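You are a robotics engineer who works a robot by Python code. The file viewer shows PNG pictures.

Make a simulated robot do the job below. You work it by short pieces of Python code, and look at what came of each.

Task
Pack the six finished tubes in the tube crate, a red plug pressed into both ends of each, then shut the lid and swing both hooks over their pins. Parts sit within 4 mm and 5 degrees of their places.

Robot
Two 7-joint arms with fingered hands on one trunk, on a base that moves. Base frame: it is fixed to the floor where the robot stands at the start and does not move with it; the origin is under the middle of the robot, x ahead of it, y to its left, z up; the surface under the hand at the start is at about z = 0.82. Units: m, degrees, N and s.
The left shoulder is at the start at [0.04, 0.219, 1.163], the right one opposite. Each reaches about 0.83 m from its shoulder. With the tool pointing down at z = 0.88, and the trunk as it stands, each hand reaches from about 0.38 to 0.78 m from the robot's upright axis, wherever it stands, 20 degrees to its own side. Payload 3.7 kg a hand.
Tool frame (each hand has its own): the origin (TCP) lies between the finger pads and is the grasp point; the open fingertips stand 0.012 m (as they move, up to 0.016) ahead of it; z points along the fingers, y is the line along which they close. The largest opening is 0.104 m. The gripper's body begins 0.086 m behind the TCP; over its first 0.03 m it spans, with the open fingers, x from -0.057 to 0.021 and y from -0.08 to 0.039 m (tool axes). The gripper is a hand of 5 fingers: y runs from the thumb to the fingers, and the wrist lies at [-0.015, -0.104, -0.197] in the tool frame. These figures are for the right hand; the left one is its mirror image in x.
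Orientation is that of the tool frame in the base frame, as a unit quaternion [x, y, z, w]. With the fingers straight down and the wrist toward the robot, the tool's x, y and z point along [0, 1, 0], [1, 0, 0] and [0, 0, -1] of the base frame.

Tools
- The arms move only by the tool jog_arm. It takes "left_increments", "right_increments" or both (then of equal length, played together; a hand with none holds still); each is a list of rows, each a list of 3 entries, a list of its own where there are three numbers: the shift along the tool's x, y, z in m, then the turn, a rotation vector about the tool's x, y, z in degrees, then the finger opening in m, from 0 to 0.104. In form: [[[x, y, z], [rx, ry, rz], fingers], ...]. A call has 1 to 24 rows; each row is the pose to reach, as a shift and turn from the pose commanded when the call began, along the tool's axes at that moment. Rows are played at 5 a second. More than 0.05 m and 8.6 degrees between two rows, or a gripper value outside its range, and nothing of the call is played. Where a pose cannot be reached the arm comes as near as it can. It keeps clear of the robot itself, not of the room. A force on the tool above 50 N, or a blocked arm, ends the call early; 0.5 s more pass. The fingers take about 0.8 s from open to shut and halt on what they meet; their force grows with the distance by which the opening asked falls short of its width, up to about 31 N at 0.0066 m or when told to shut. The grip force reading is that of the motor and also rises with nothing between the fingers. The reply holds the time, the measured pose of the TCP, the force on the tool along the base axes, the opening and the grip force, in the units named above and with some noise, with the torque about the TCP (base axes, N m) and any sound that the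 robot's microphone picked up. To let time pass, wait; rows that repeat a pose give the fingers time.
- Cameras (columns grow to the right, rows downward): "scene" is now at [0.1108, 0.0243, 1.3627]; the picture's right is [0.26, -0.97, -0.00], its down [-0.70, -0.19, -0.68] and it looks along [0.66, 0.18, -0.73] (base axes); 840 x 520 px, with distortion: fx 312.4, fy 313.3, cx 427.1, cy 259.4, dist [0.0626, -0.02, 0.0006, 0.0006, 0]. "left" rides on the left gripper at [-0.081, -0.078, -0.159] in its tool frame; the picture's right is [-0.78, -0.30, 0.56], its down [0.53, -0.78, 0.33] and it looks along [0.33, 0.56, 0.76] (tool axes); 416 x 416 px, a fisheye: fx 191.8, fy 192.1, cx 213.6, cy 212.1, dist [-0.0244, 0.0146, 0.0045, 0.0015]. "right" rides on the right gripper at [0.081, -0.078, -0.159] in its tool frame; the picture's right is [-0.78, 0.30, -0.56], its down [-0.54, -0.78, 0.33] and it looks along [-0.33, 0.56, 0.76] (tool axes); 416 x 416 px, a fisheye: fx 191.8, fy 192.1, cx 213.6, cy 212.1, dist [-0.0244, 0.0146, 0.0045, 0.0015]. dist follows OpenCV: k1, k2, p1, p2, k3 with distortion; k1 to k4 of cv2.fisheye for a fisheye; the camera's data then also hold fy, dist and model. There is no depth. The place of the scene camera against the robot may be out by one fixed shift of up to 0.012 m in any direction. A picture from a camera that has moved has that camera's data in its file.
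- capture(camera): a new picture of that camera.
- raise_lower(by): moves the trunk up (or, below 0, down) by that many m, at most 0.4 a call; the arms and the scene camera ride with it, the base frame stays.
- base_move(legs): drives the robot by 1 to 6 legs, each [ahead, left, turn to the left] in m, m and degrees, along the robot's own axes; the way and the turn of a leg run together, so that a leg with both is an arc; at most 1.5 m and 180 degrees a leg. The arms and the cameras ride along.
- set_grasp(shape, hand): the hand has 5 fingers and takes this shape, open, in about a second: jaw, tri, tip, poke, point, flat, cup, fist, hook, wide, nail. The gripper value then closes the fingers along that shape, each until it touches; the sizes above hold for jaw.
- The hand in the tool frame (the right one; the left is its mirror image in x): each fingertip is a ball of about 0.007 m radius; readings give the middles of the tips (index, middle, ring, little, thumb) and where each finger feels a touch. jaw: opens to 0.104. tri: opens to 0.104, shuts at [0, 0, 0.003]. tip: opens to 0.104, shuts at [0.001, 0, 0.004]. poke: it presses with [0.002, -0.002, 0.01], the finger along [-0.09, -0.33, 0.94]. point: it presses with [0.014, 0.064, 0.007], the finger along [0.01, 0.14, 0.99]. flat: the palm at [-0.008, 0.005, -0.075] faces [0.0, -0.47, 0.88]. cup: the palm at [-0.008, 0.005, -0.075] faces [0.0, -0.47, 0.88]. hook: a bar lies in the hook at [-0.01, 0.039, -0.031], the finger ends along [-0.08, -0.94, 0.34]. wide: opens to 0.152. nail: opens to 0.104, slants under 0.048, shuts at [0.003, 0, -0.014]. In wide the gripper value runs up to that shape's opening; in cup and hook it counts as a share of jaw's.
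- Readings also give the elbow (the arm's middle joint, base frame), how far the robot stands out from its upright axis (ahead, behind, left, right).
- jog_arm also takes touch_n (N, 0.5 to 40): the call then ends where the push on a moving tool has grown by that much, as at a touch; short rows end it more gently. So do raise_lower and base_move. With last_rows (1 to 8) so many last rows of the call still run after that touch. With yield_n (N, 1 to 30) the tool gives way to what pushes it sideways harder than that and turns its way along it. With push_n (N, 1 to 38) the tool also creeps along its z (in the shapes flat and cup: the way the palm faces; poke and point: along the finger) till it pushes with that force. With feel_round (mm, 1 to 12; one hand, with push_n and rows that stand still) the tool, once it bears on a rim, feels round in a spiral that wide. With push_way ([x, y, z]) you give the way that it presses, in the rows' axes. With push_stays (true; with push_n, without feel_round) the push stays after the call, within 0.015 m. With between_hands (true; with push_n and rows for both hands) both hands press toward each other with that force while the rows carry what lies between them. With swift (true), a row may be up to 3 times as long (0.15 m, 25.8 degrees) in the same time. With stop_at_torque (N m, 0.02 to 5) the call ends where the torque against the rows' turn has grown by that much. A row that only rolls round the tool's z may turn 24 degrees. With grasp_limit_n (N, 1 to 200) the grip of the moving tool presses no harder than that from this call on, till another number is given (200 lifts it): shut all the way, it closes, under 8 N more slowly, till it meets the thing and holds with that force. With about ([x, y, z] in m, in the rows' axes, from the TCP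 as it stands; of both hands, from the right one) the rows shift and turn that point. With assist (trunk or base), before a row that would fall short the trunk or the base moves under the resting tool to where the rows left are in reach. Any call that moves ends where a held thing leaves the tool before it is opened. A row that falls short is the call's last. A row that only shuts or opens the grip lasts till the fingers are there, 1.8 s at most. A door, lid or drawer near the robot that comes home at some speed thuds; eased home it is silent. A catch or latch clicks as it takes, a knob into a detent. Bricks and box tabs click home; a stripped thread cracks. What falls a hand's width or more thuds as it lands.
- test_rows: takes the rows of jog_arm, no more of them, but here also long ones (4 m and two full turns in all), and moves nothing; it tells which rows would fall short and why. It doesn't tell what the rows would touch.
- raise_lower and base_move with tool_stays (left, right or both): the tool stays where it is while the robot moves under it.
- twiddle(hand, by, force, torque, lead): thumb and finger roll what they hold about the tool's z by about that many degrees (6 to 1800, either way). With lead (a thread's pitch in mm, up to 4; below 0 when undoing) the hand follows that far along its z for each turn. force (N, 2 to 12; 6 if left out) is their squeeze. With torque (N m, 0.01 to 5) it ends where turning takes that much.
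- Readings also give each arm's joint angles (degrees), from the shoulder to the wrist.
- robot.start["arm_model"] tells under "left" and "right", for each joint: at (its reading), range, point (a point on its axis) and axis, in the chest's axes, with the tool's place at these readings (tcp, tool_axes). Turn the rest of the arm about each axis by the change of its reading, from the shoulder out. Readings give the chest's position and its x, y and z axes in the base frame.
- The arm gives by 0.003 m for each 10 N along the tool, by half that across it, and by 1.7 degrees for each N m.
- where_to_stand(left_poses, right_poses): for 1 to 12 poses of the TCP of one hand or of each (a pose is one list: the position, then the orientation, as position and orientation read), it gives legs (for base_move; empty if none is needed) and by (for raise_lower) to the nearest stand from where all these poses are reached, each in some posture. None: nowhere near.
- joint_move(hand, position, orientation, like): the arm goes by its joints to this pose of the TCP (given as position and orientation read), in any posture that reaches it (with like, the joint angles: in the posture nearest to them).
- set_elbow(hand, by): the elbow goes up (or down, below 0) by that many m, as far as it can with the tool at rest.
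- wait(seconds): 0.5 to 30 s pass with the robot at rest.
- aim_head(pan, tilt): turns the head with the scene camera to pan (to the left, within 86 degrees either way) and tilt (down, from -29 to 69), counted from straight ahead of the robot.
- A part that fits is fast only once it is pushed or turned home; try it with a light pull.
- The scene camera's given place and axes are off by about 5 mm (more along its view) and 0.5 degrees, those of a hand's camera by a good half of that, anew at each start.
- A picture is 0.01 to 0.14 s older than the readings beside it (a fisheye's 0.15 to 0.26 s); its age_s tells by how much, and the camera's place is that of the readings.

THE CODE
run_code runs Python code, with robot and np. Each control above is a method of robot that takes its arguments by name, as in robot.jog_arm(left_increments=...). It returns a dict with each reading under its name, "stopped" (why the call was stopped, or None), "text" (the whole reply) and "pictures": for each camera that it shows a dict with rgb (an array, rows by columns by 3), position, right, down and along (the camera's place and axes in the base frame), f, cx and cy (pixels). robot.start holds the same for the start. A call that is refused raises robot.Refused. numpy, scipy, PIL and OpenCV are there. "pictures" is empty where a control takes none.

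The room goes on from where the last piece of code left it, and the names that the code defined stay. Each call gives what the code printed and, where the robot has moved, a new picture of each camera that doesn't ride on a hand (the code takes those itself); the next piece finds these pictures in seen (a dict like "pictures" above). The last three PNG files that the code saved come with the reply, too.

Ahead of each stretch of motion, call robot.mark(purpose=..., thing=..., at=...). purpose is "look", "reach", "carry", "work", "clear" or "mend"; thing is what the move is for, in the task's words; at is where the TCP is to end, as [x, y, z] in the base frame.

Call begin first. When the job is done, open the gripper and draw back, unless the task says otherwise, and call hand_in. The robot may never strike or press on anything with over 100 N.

Request:
begin()

```text
The code runs in /workdir/runs/start0.
time_s: 0.0
left_position: [0.5237, 0.2874, 1.1057]
left_orientation: [0.707, 0.707, 0.0, 0.0]
left_wrist_force: [-1.0, 0.5, 0.0]
left_wrist_torque: [-0.01, 0.01, -0.02]
left_finger_gap: 0.1036
left_finger_force: 0.1
left_shape: jaw
left_fingertips: [[-0.0058, 0.0584, 0.0027], [0.0113, 0.0588, 0.0037], [0.0281, 0.0597, -0.0004], [0.0429, 0.0574, -0.0192], [-0.0001, -0.059, 0.0026]]
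left_joint angles: [71.6, 48.4, -35.1, 103.5, 58.6, -103.5, 34.1]
left_elbow: [0.2534, 0.4516, 1.1108]
right_position: [0.4947, -0.1869, 1.1307]
right_orientation: [0.708, 0.706, 0.0, 0.0]
right_wrist_force: [0.3, -0.2, 0.4]
right_wrist_torque: [0.02, 0.01, 0.06]
right_finger_gap: 0.1033
right_finger_force: 0.0
right_shape: jaw
right_fingertips: [[0.0059, 0.0576, 0.0027], [-0.0111, 0.059, 0.0044], [-0.0283, 0.0585, -0.0001], [-0.0428, 0.0561, -0.0192], [-0.0005, -0.0591, 0.0025]]
right_joint angles: [80.3, 37.7, -42.6, 109.5, 58.9, -112.5, 50.2]
right_elbow: [0.2978, -0.4028, 1.1346]
trunk travel left (down, up): [-0.4, 0.071]
robot x, y, heading: [0.0021, 0.0028, -0.2]
stands out: [0.599, 0.343, 0.529, 0.479]
chest position: [0.0032, -0.0003, 1.1621]
chest axes: [[1.0, 0.0, -0.0024], [0.0, 1.0, -0.0004], [0.0024, 0.0004, 1.0]]
head pan, tilt: [15.2, 46.6]
at 0 s; pictures: scene
```

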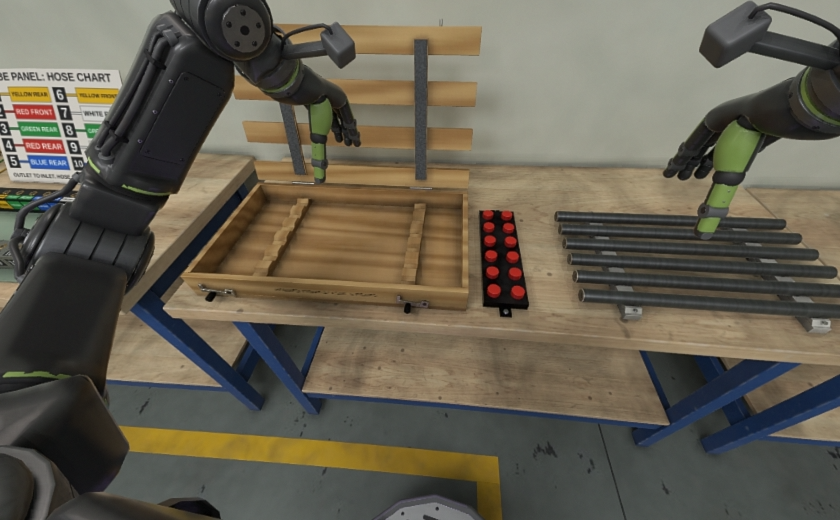

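```python
import numpy as np, cv2
from PIL import Image
print(robot.start.keys())
print(robot.start['arm_model'])
for c in ['scene','left','right']:
    r=robot.capture(camera=c)
    p=r['pictures'][c]
    print(c,{k:v for k,v in p.items() if k!='rgb'})
    im=Image.fromarray(p['rgb'])
    s=2
    im.resize((im.width*s,im.height*s),Image.LANCZOS).save(f'{c}.png')
print(r['text'])
print([m for m in dir(robot) if not m.startswith('_')])
```

```text
dict_keys(['stopped', 'text', 'time_s', 'left_position', 'left_orientation', 'left_wrist_force', 'left_wrist_torque', 'left_finger_gap', 'left_finger_force', 'left_shape', 'left_fingertips', 'left_joint angles', 'left_elbow', 'right_position', 'right_orientation', 'right_wrist_force', 'right_wrist_torque', 'right_finger_gap', 'right_finger_force', 'right_shape', 'right_fingertips', 'right_joint angles', 'right_elbow', 'trunk travel left (down, up)', 'robot x, y, heading', 'stands out', 'chest position', 'chest axes', 'head pan, tilt', 'pictures', 'arm_model'])
{'left': {'at': [71.57, 48.43, -35.09, 103.52, 58.62, -103.52, 34.15], 'range': [[-66.0, 170.0], [-23.0, 147.0], [-147.0, 147.0], [2.0, 144.0], [-164.0, 164.0], [-115.0, 115.0], [-172.0, 172.0]], 'point': [[0.0372, 0.1501, 0.0007], [0.0372, 0.2186, 0.0008], [0.0971, 0.2898, -0.019], [0.2503, 0.4483, -0.0523], [0.3125, 0.4099, 0.0096], [0.4119, 0.3012, 0.1435], [0.4452, 0.3012, 0.0997]], 'axis': [[0.0, -1.0, -0.0004], [0.3138, -0.0004, 0.9495], [-0.63, -0.7482, 0.2079], [0.4008, -0.5426, -0.7382], [-0.4995, 0.5461, -0.6726], [-0.447, -0.8275, -0.3399], [-0.6048, -0.0003, 0.7964]], 'slides': [False, False, False, False, False, False, False], 'tcp': [0.5171, 0.2863, -0.0533], 'tool_axes': [[0.0, 1.0, 0.0004], [1.0, 0.0, 0.0038], [0.0038, 0.0004, -1.0]]}, 'right': {'at': [80.29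, 37.66, -42.64, 109.47, 58.92, -112.53, 50.21], 'range': [[-66.0, 170.0], [-23.0, 147.0], [-147.0, 147.0], [2.0, 144.0], [-164.0, 164.0], [-115.0, 115.0], [-172.0, 172.0]], 'point': [[0.0372, -0.1511, 0.0006], [0.0372, -0.2196, 0.0006], [0.1115, -0.2778, -0.012], [0.2954, -0.4027, -0.0281], [0.3361, -0.3442, 0.0359], [0.3839, -0.2031, 0.168], [0.4172, -0.2031, 0.1242]], 'axis': [[0.0, -1.0, -0.0004], [-0.1663, 0.0004, -0.9861], [0.7806, -0.6109, -0.1319], [-0.3305, -0.5827, 0.7424], [0.2399, 0.7089, 0.6632], [0.6111, -0.6411, 0.4642], [0.6048, -0.0001, -0.7964]], 'slides': [False, False, False, False, False, False, False], 'tcp': [0.4891, -0.1881, -0.0289], 'tool_axes': [[0.0012, 1.0, 0.0008], [1.0, -0.0012, 0.0037], [0.0037, 0.0008, -1.0]]}}
scene {'position': array([0.1108, 0.0243, 1.3627]), 'right': array([ 2.619e-01, -9.651e-01, -2.000e-04]), 'down': array([-0.7034, -0.1908, -0.6847]), 'along': array([ 0.6608,  0.1795, -0.7288]), 'f': 312.4, 'cx': 427.1, 'cy': 259.4, 'fy': 313.3, 'dist': array([ 0.0626, -0.02  ,  0.0006,  0.0006,  0.    ]), 'model': 'radial', 'age_s': 0.038}
left {'position': array([0.4446, 0.2056, 1.2663]), 'right': array([-0.2972, -0.7763, -0.5558]), 'down': array([-0.778 ,  0.5344, -0.3305]), 'along': array([ 0.5537,  0.3343, -0.7628]), 'f': 191.8, 'cx': 213.6, 'cy': 212.1, 'fy': 192.1, 'dist': array([-0.0244,  0.0146,  0.0045,  0.0015]), 'model': 'fisheye', 'age_s': 0.189}
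right {'position': array([ 0.4159, -0.1068,  1.2902]), 'right': array([ 0.2958, -0.7765,  0.5563]), 'down': array([-0.778 , -0.5338, -0.3314]), 'along': array([ 0.5543, -0.3348, -0.762 ]), 'f': 191.8, 'cx': 213.6, 'cy': 212.1, 'fy': 192.1, 'dist': array([-0.0244,  0.0146,  0.0045,  0.0015]), 'model': 'fisheye', 'age_s': 0.198}
taken
['Refused', 'start']
at 0 s; pictures: scene.png, left.png, right.png
```

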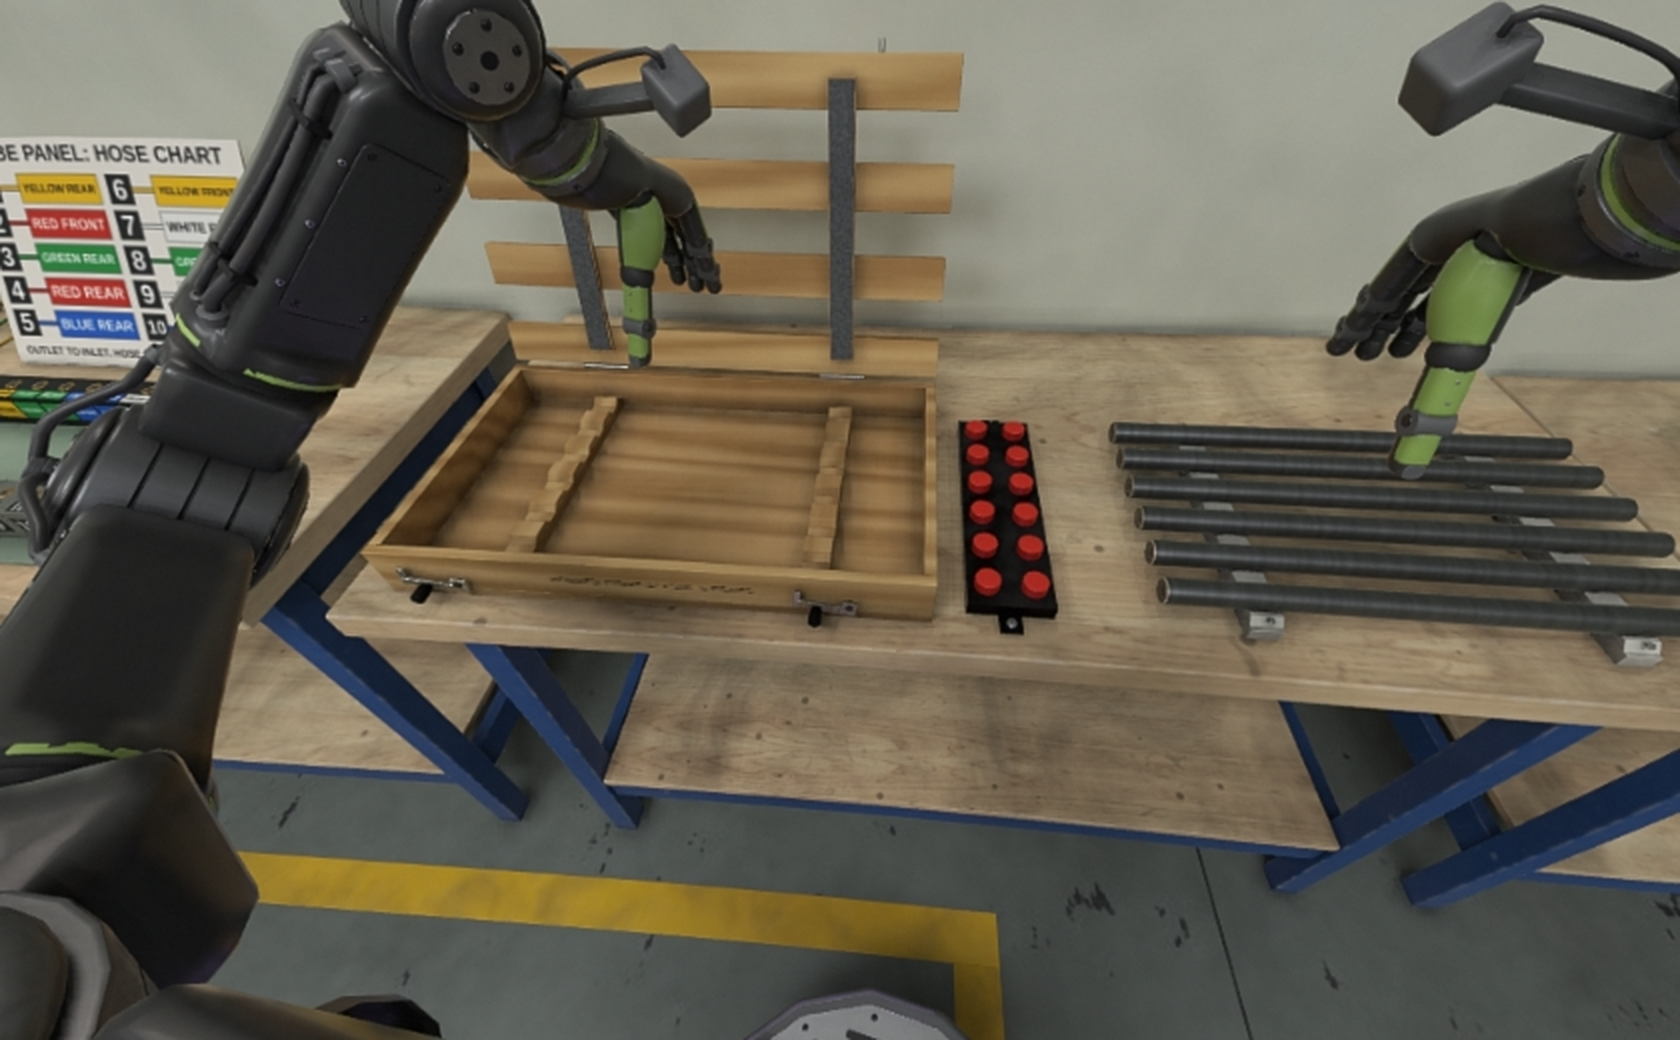

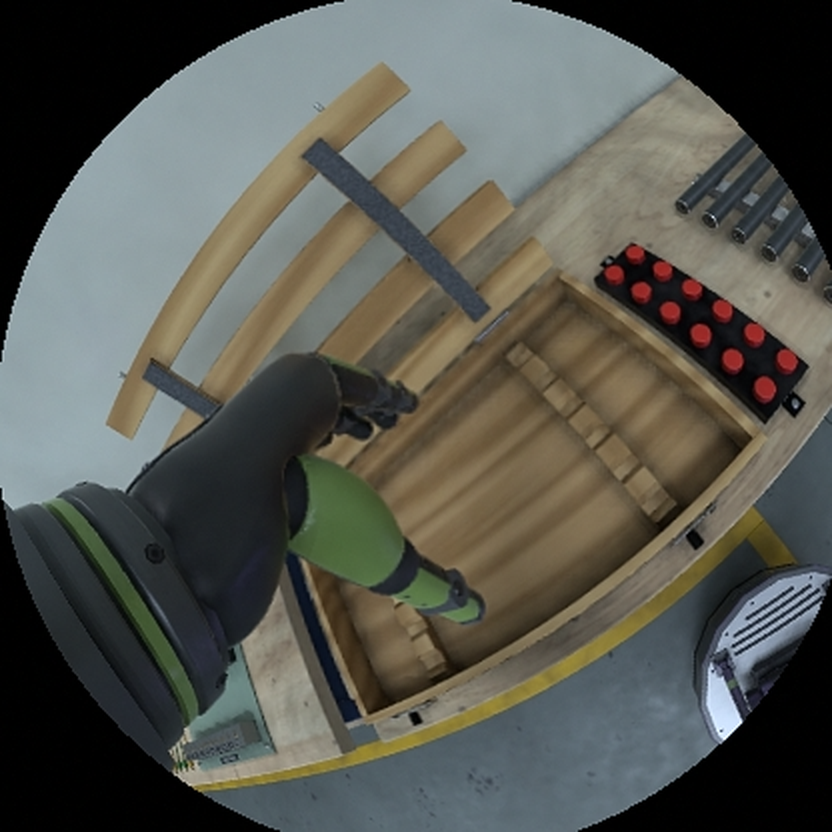

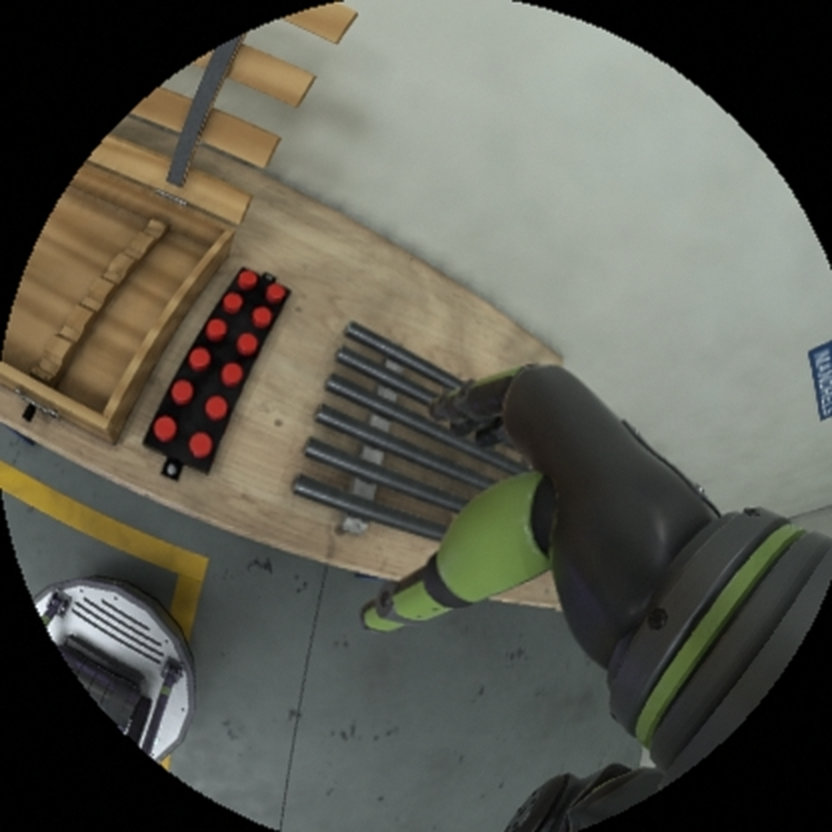

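```python
from scipy.spatial.transform import Rotation as Rot
from scipy.optimize import least_squares
from PIL import ImageDraw
np.set_printoptions(precision=4,suppress=True,linewidth=160)
def cap(c,n=1):
    ps=[robot.capture(camera=c)['pictures'][c] for i in range(n)]
    p=dict(ps[-1]); 
    p['rgb']=np.mean([q['rgb'].astype(float) for q in ps],0).round().astype(np.uint8)
    for k in ['position','right','down','along']:
        p[k]=np.mean([q[k] for q in ps],0)
    return p
def camR(p):
    R=np.array([p['right'],p['down'],p['along']]).T
    u,s,vt=np.linalg.svd(R); return u@vt
def K(p): return np.array([[p['f'],0,p['cx']],[0,p['fy'],p['cy']],[0,0,1.]])
def proj(p,X):
    X=np.atleast_2d(np.array(X,float)); Y=(X-p['position'])@camR(p)
    d=p['dist']
    if p['model']=='fisheye':
        r=np.hypot(Y[:,0],Y[:,1]); th=np.arctan2(r,Y[:,2])
        td=th*(1+d[0]*th**2+d[1]*th**4+d[2]*th**6+d[3]*th**8)
        x=td*Y[:,0]/np.maximum(r,1e-12); y=td*Y[:,1]/np.maximum(r,1e-12)
    else:
        a=Y[:,0]/Y[:,2]; b=Y[:,1]/Y[:,2]; r2=a*a+b*b
        k=1+d[0]*r2+d[1]*r2**2+d[4]*r2**3
        x=a*k+2*d[2]*a*b+d[3]*(r2+2*a*a); y=b*k+d[2]*(r2+2*b*b)+2*d[3]*a*b
    return np.stack([p['f']*x+p['cx'],p['fy']*y+p['cy']],1)
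def ray(p,uv):
    u,v=uv; x=(u-p['cx'])/p['f']; y=(v-p['cy'])/p['fy']; d=p['dist']
    if p['model']=='fisheye':
        td=np.hypot(x,y); th=td
        for i in range(30): th=td/(1+d[0]*th**2+d[1]*th**4+d[2]*th**6+d[3]*th**8)
        Y=np.array([np.sin(th)*x/max(td,1e-12),np.sin(th)*y/max(td,1e-12),np.cos(th)])
    else:
        a,b=x,y
        for i in range(50):
            r2=a*a+b*b; k=1+d[0]*r2+d[1]*r2**2+d[4]*r2**3
            a,b=(x-2*d[2]*a*b-d[3]*(r2+2*a*a))/k,(y-d[2]*(r2+2*b*b)-2*d[3]*a*b)/k
        Y=np.array([a,b,1.]); Y/=np.linalg.norm(Y)
    return camR(p)@Y
def onz(p,uv,z):
    d=ray(p,uv); return p['position']+d*(z-p['position'][2])/d[2]
def onplane(p,uv,n,c):
    d=ray(p,uv); n=np.array(n,float); return p['position']+d*(c-n@p['position'])/(n@d)
def tri(obs):
    A=np.zeros((3,3)); b=np.zeros(3)
    for p,uv in obs:
        d=ray(p,uv); M=np.eye(3)-np.outer(d,d); A+=M; b+=M@p['position']
    X=np.linalg.solve(A,b)
    return X,[ (proj(p,X)[0]-np.array(uv)).round(1) for p,uv in obs]
def crop(p,box,s,name,pts=None,grid=10,gain=1.0,lines=None):
    x0,y0,x1,y1=[int(b) for b in box]
    a=np.clip(255*(p['rgb']/255.)**(1/gain),0,255).astype(np.uint8)
    im=Image.fromarray(a).crop((x0,y0,x1,y1)).resize(((x1-x0)*s,(y1-y0)*s),Image.BICUBIC)
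    dr=ImageDraw.Draw(im)
    f=lambda u,v:((u-x0+.5)*s,(v-y0+.5)*s)
    if grid:
        for u in range((x0//grid+1)*grid,x1,grid):
            X=f(u,0)[0]; dr.line([X,0,X,8],fill=(255,255,0)); dr.text((X+2,8),str(u),fill=(255,255,0))
        for v in range((y0//grid+1)*grid,y1,grid):
            Y=f(0,v)[1]; dr.line([0,Y,8,Y],fill=(255,255,0)); dr.text((10,Y-5),str(v),fill=(255,255,0))
    if pts is not None:
        for u,v in pts:
            X,Y=f(u,v); dr.ellipse([X-2,Y-2,X+2,Y+2],outline=(0,255,255))
    if lines is not None:
        for L in lines:
            dr.line([f(u,v) for u,v in L],fill=(0,255,0))
    if name: im.save(name)
    return im
S0=cap('scene',8); L0=cap('left',8); R0=cap('right',8)
crop(S0,(465,195,625,335),8,'a.png')
crop(S0,(170,250,480,330),5,'b.png')
crop(L0,(290,60,416,230),8,'c.png')
```

```text
at 0 s; pictures: a.png, b.png, c.png
```

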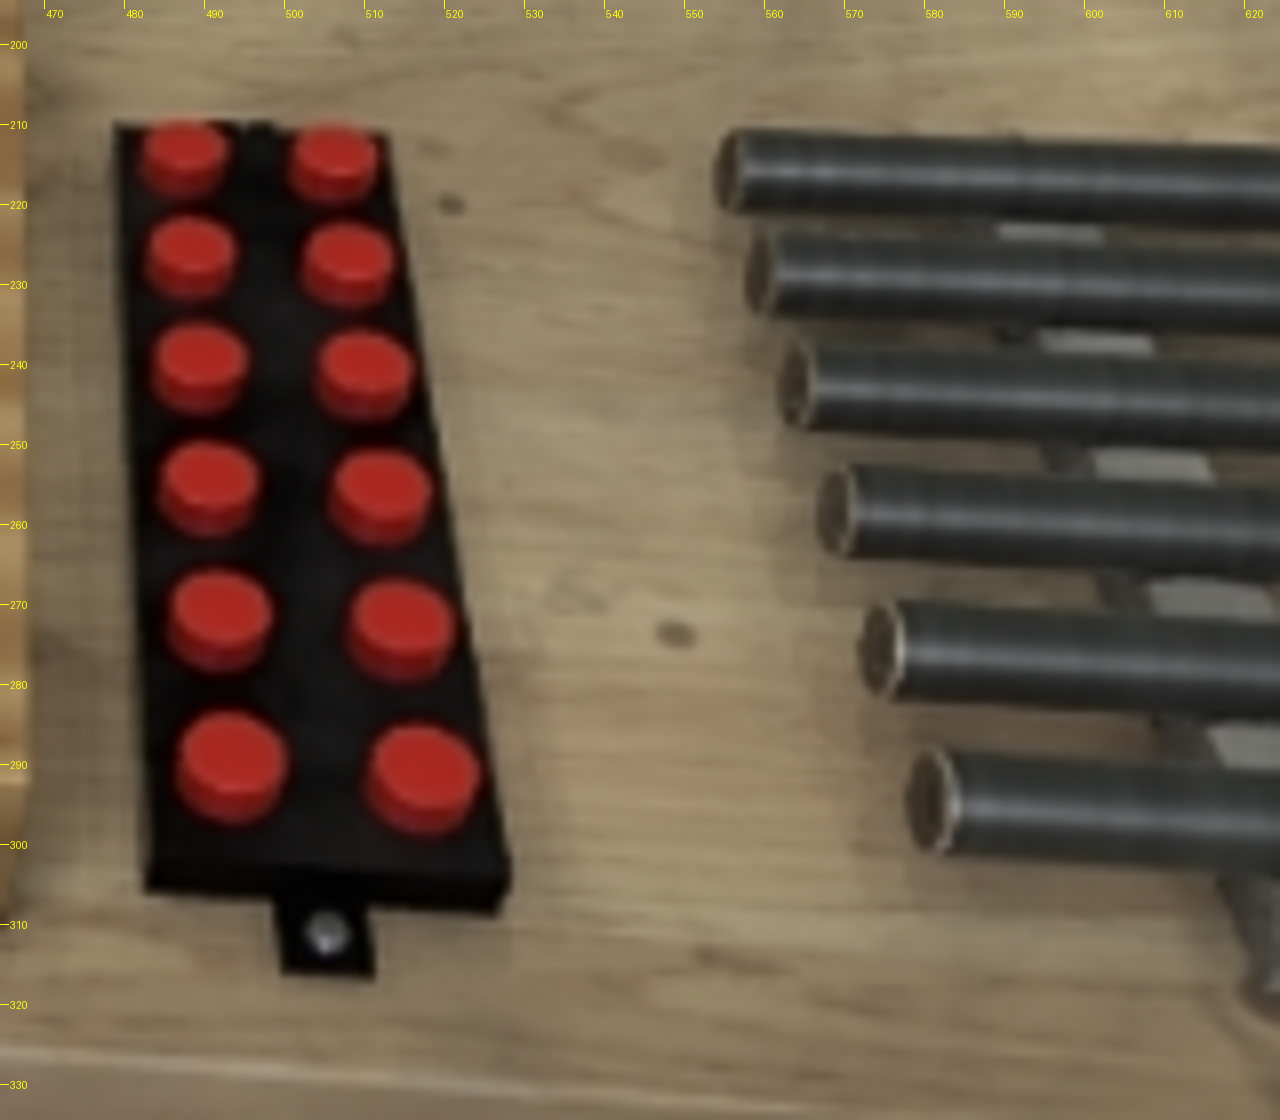

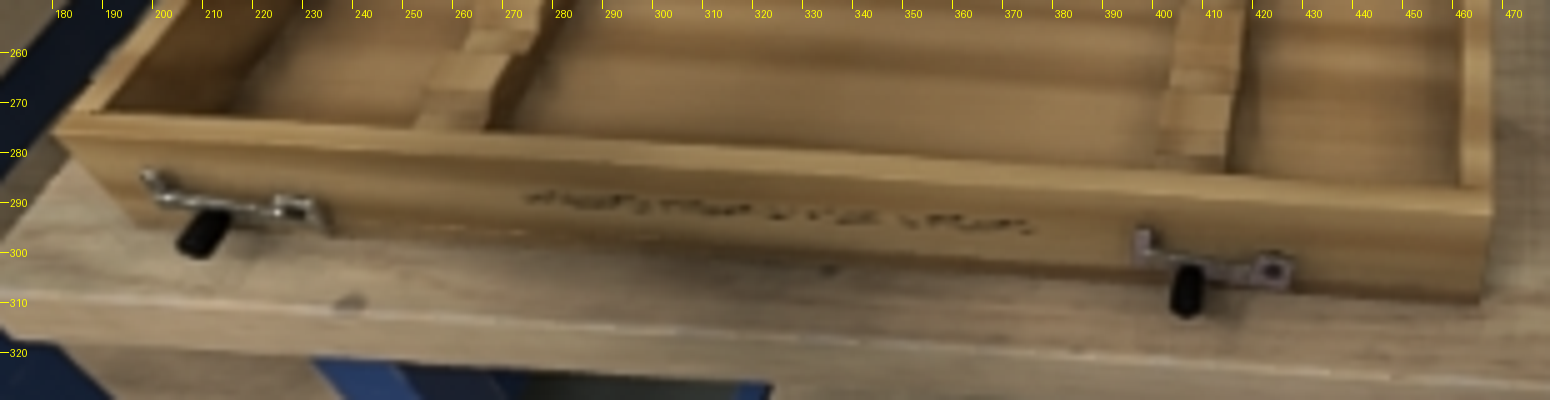

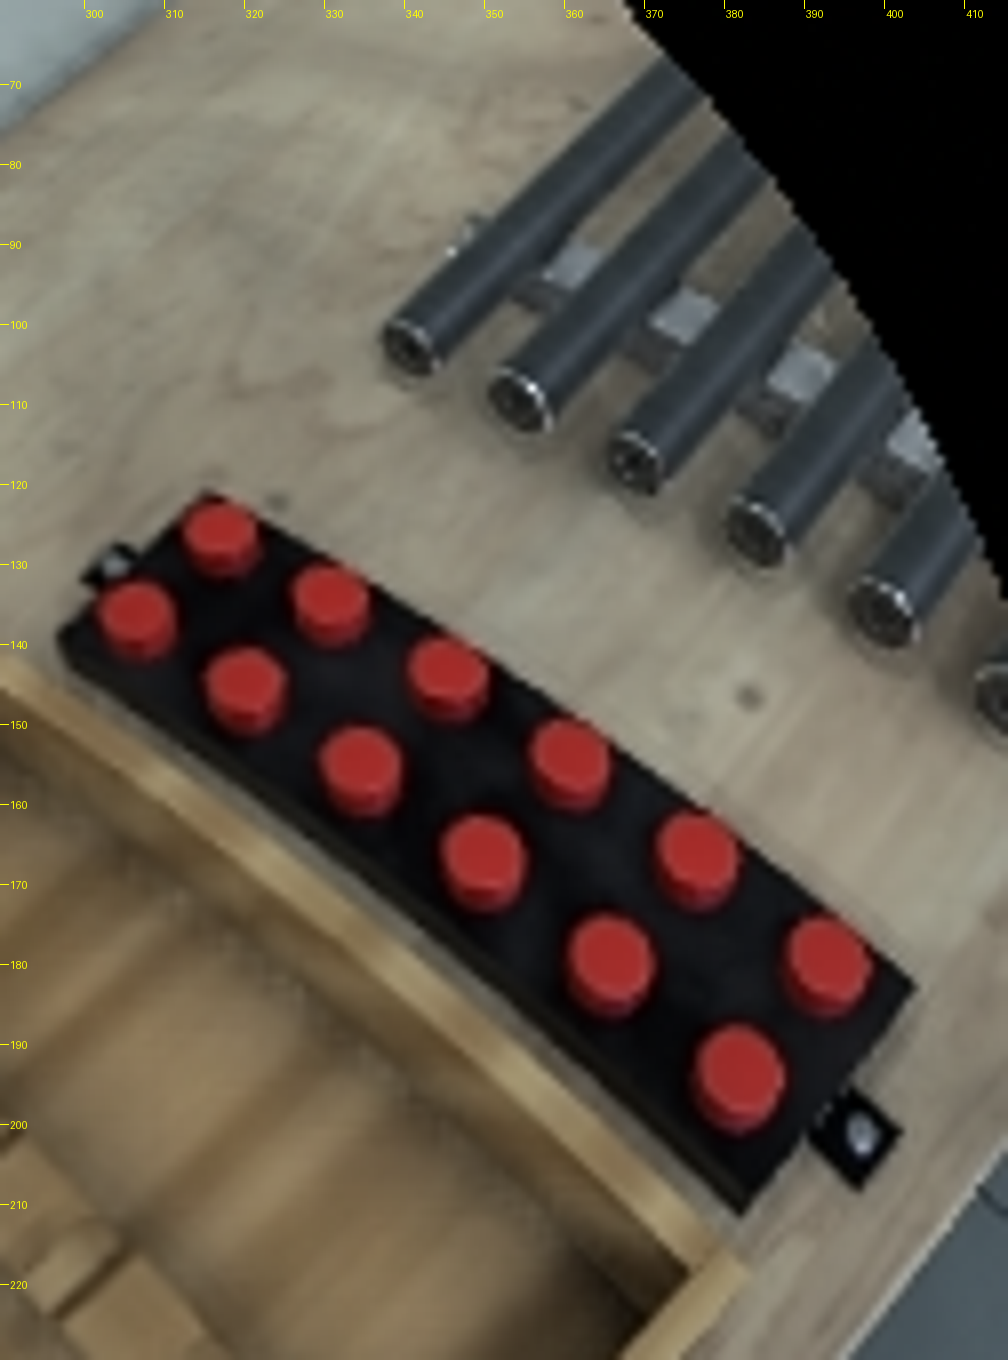

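```python
crop(R0,(60,120,220,280),8,'a.png')
crop(S0,(680,190,840,345),8,'b.png')
crop(L0,(160,140,390,380),5,'c.png')
```

```text
at 0 s; pictures: a.png, b.png, c.png
```

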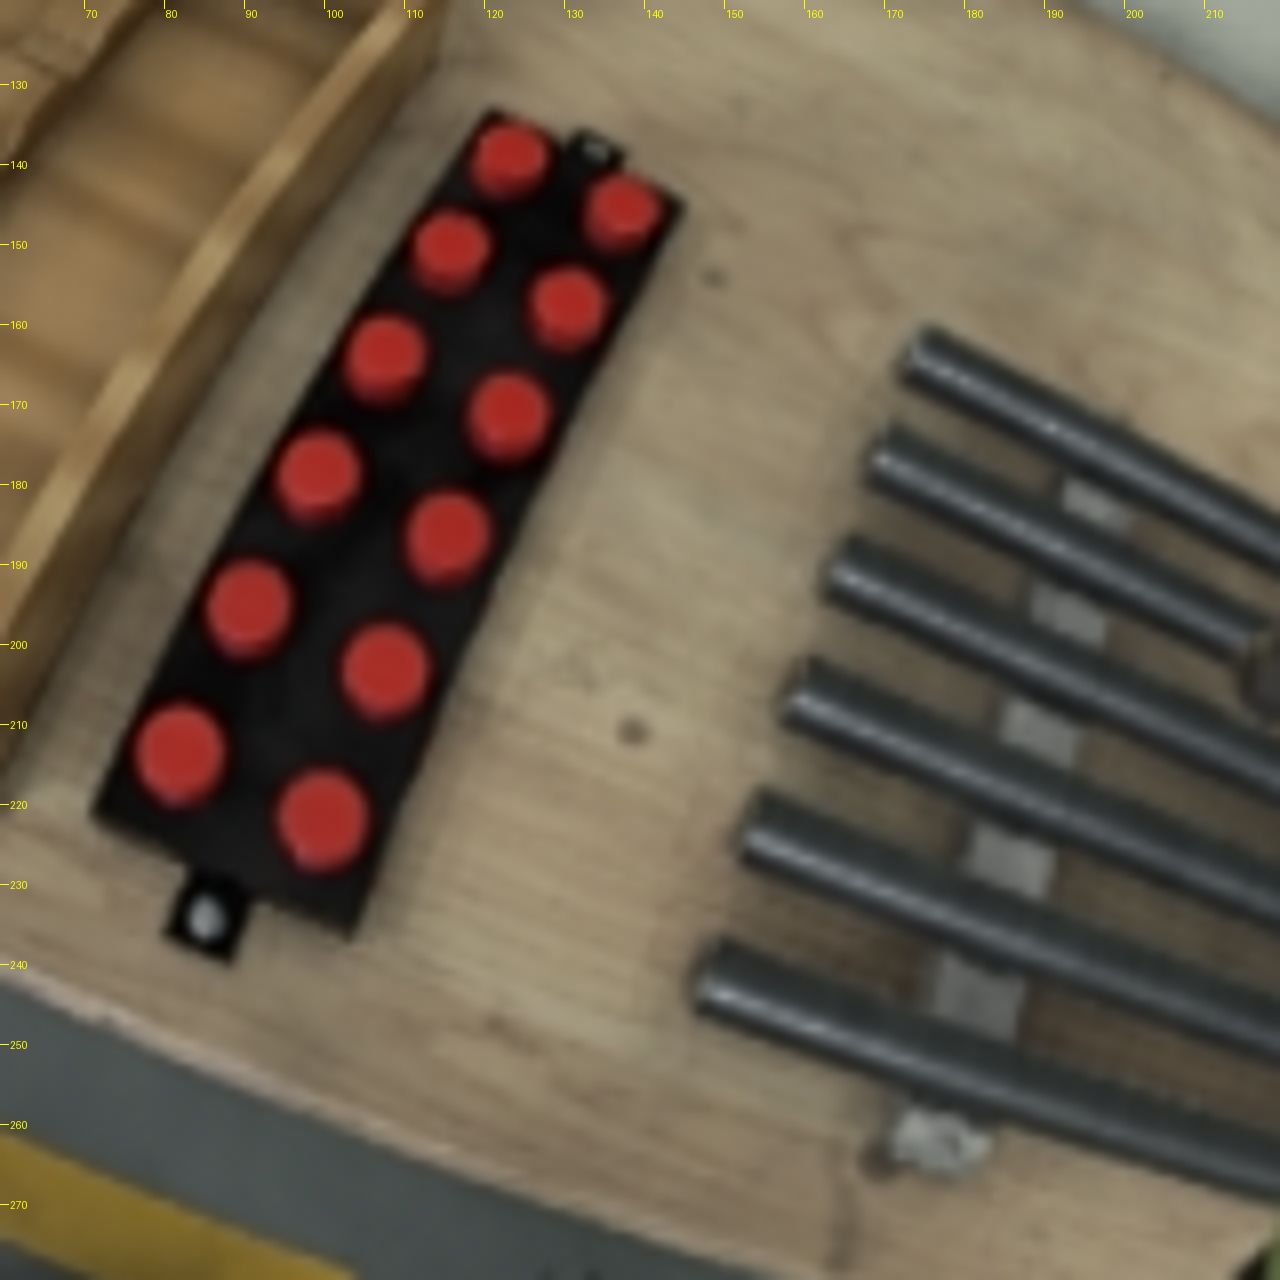

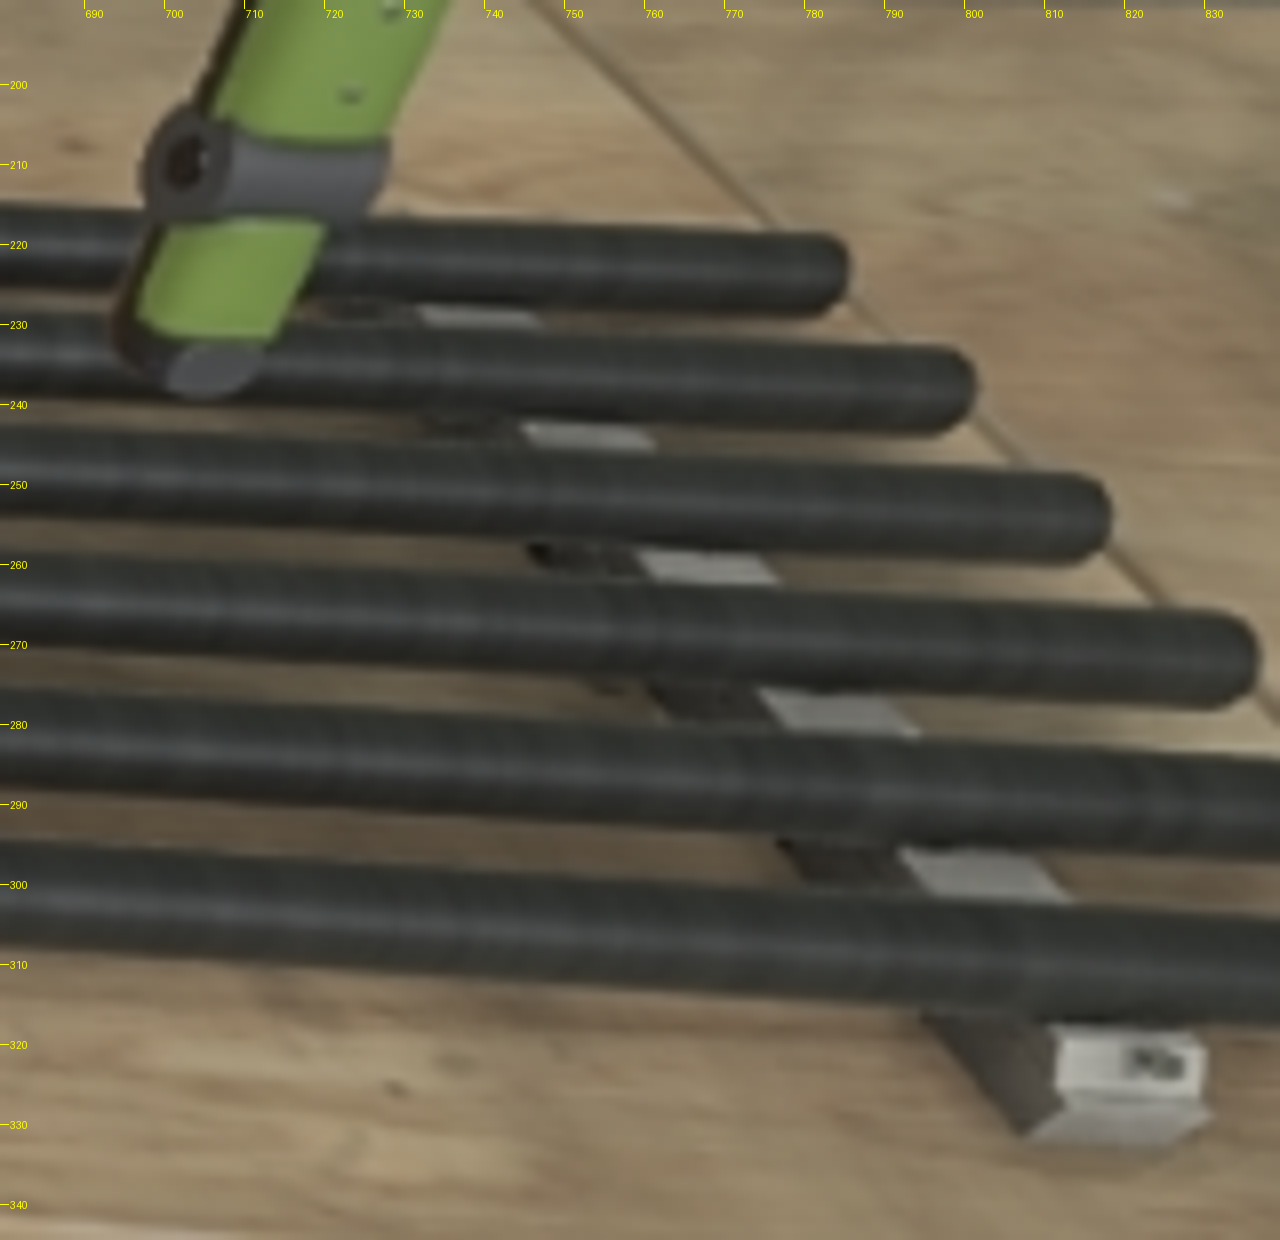

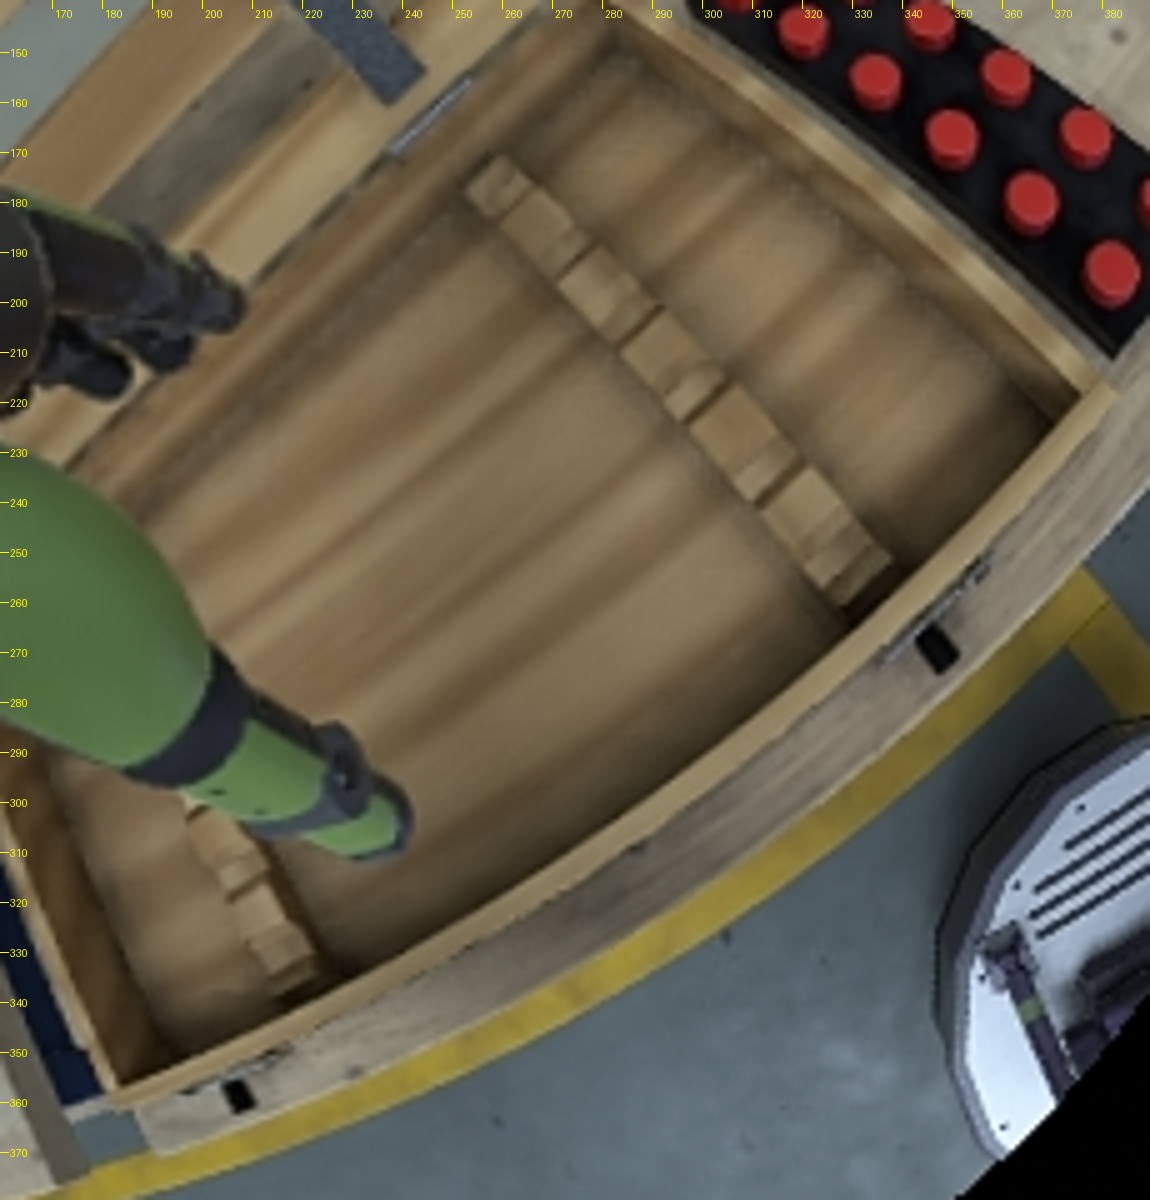

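```python
from scipy import ndimage as ndi
def redtops(p,s=6,frac=0.86):
    a=cv2.resize(p['rgb'],None,fx=s,fy=s,interpolation=cv2.INTER_CUBIC).astype(float)
    red=(a[...,0]>2.0*a[...,1])&(a[...,0]>2.0*a[...,2])&(a[...,0]>70)
    lab,n=ndi.label(red); out=[]
    for i in range(1,n+1):
        m=lab==i
        if m.sum()<20*s*s: continue
        top=np.percentile(a[...,0][m],85)
        mm=m&(a[...,0]>frac*top)
        yy,xx=np.nonzero(mm)
        out.append(((xx.mean()+.5)/s-.5,(yy.mean()+.5)/s-.5,mm.sum()/s/s))
    return np.array(out)
def match(p,z=0.85):
    o=redtops(p); X=np.array([onz(p,q[:2],z) for q in o])
    k=(X[:,1]>-0.1)&(X[:,1]<0.15)
    o=o[k];X=X[k]
    c=X.mean(0); u,s,vt=np.linalg.svd(X[:,:2]-c[:2]); a=vt[0]*np.sign(vt[0][0]); b=np.array([-a[1],a[0]])
    side=((X[:,:2]-c[:2])@b>0)
    idx=sorted(range(len(o)),key=lambda i:(side[i],X[i,0]))
    return o[idx]
oS,oL,oR=match(S0),match(L0),match(R0)
for i in range(12):
    print(i,tri([(S0,oS[i,:2]),(L0,oL[i,:2]),(R0,oR[i,:2])]), tri([(L0,oL[i,:2]),(R0,oR[i,:2])])[0])
print('knot',tri([(S0,(548.5,273.8)),(L0,(383.2,146.4)),(R0,(138.6,210.9))]))
print('knot2',tri([(S0,(520.8,220)),(L0,(324,122.2)),(R0,(148.6,154.1))]))
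print('bolt',tri([(S0,(505.2,310.8)),(L0,(397,201)),(R0,(85.1,234.2))]))
eS=[(555.6,215.8),(559.6,228.5),(563.8,242.6),(568.9,258.3),(574.8,275.6),(581,294.5)]
eL=[(340.8,103),(354.5,109.7),(368.8,117.4),(384.3,126.3),(400,136)]
for i in range(5): print('end',tri([(S0,eS[i]),(L0,eL[i])]))
```

```text
0 (array([ 0.5361, -0.0473,  0.8529]), [array([-1.9,  0.1]), array([1.4, 0.8]), array([ 1.6, -1.1])]) [ 0.536  -0.0453  0.8522]
1 (array([ 0.5855, -0.038 ,  0.8526]), [array([-1.8,  0.2]), array([1.4, 0.8]), array([ 1.6, -1.1])]) [ 0.5854 -0.0361  0.8517]
2 (array([ 0.6347, -0.0287,  0.8519]), [array([-1.8,  0.2]), array([1.4, 0.7]), array([ 1.6, -1.1])]) [ 0.6346 -0.0267  0.851 ]
3 (array([ 0.6844, -0.0197,  0.8516]), [array([-1.8,  0.2]), array([1.4, 0.7]), array([ 1.6, -1.1])]) [ 0.6843 -0.0176  0.8506]
4 (array([ 0.7343, -0.0105,  0.8502]), [array([-1.8,  0.2]), array([1.4, 0.6]), array([ 1.5, -0.9])]) [ 0.7342 -0.0082  0.8495]
5 (array([ 0.7833, -0.0014,  0.8508]), [array([-1.8,  0.3]), array([1.4, 0.6]), array([ 1.5, -1. ])]) [0.7833 0.0009 0.8498]
6 (array([ 0.5275, -0.0001,  0.8529]), [array([-1.7, -0. ]), array([1.3, 0.7]), array([ 1.4, -0.9])]) [0.5274 0.0017 0.8525]
7 (array([0.5767, 0.009 , 0.8524]), [array([-1.8,  0.1]), array([1.4, 0.7]), array([ 1.5, -1. ])]) [0.5766 0.011  0.8517]
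8 (array([0.6261, 0.0183, 0.8519]), [array([-1.7,  0.1]), array([1.5, 0.8]), array([ 1.5, -1. ])]) [0.6261 0.0204 0.8511]
9 (array([0.6753, 0.0276, 0.8517]), [array([-1.7,  0. ]), array([1.4, 0.8]), array([ 1.5, -1. ])]) [0.6752 0.0297 0.8512]
10 (array([0.725 , 0.0367, 0.8511]), [array([-1.7,  0. ]), array([1.4, 0.6]), array([ 1.4, -0.8])]) [0.7249 0.0389 0.8506]
11 (array([0.7739, 0.0461, 0.8512]), [array([-1.8,  0.1]), array([1.5, 0.6]), array([ 1.5, -0.9])]) [0.7739 0.0486 0.8503]
knot (array([ 0.6262, -0.1139,  0.8249]), [array([-1.8, -0. ]), array([1.3, 1. ]), array([ 1.6, -1. ])])
knot2 (array([ 0.8037, -0.0416,  0.8223]), [array([-1.9,  0.1]), array([1.3, 0.7]), array([ 1.6, -0.8])])
bolt (array([ 0.4959, -0.0299,  0.8323]), [array([-1.8, -0.2]), array([1.4, 1. ]), array([ 1.6, -0.9])])
end (array([ 0.8176, -0.1283,  0.8433]), [array([-0.1,  0.1]), array([-0. , -0.1])])
end (array([ 0.7665, -0.1368,  0.8448]), [array([-0.2,  0.2]), array([-0. , -0.2])])
end (array([ 0.7163, -0.1455,  0.8454]), [array([-0.2,  0.2]), array([-0. , -0.2])])
end (array([ 0.6648, -0.1546,  0.8466]), [array([-0.2,  0.2]), array([ 0. , -0.2])])
end (array([ 0.6153, -0.1648,  0.8466]), [array([-0.1,  0.1]), array([ 0. , -0.2])])
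at 0 s; pictures: none, as the robot has not moved
```

```python
crop(S0,(170,150,330,320),8,'a.png')
crop(S0,(370,150,490,320),8,'b.png')
crop(S0,(220,5,500,200),5,'c.png')
```

```text
at 0 s; pictures: a.png, b.png, c.png
```

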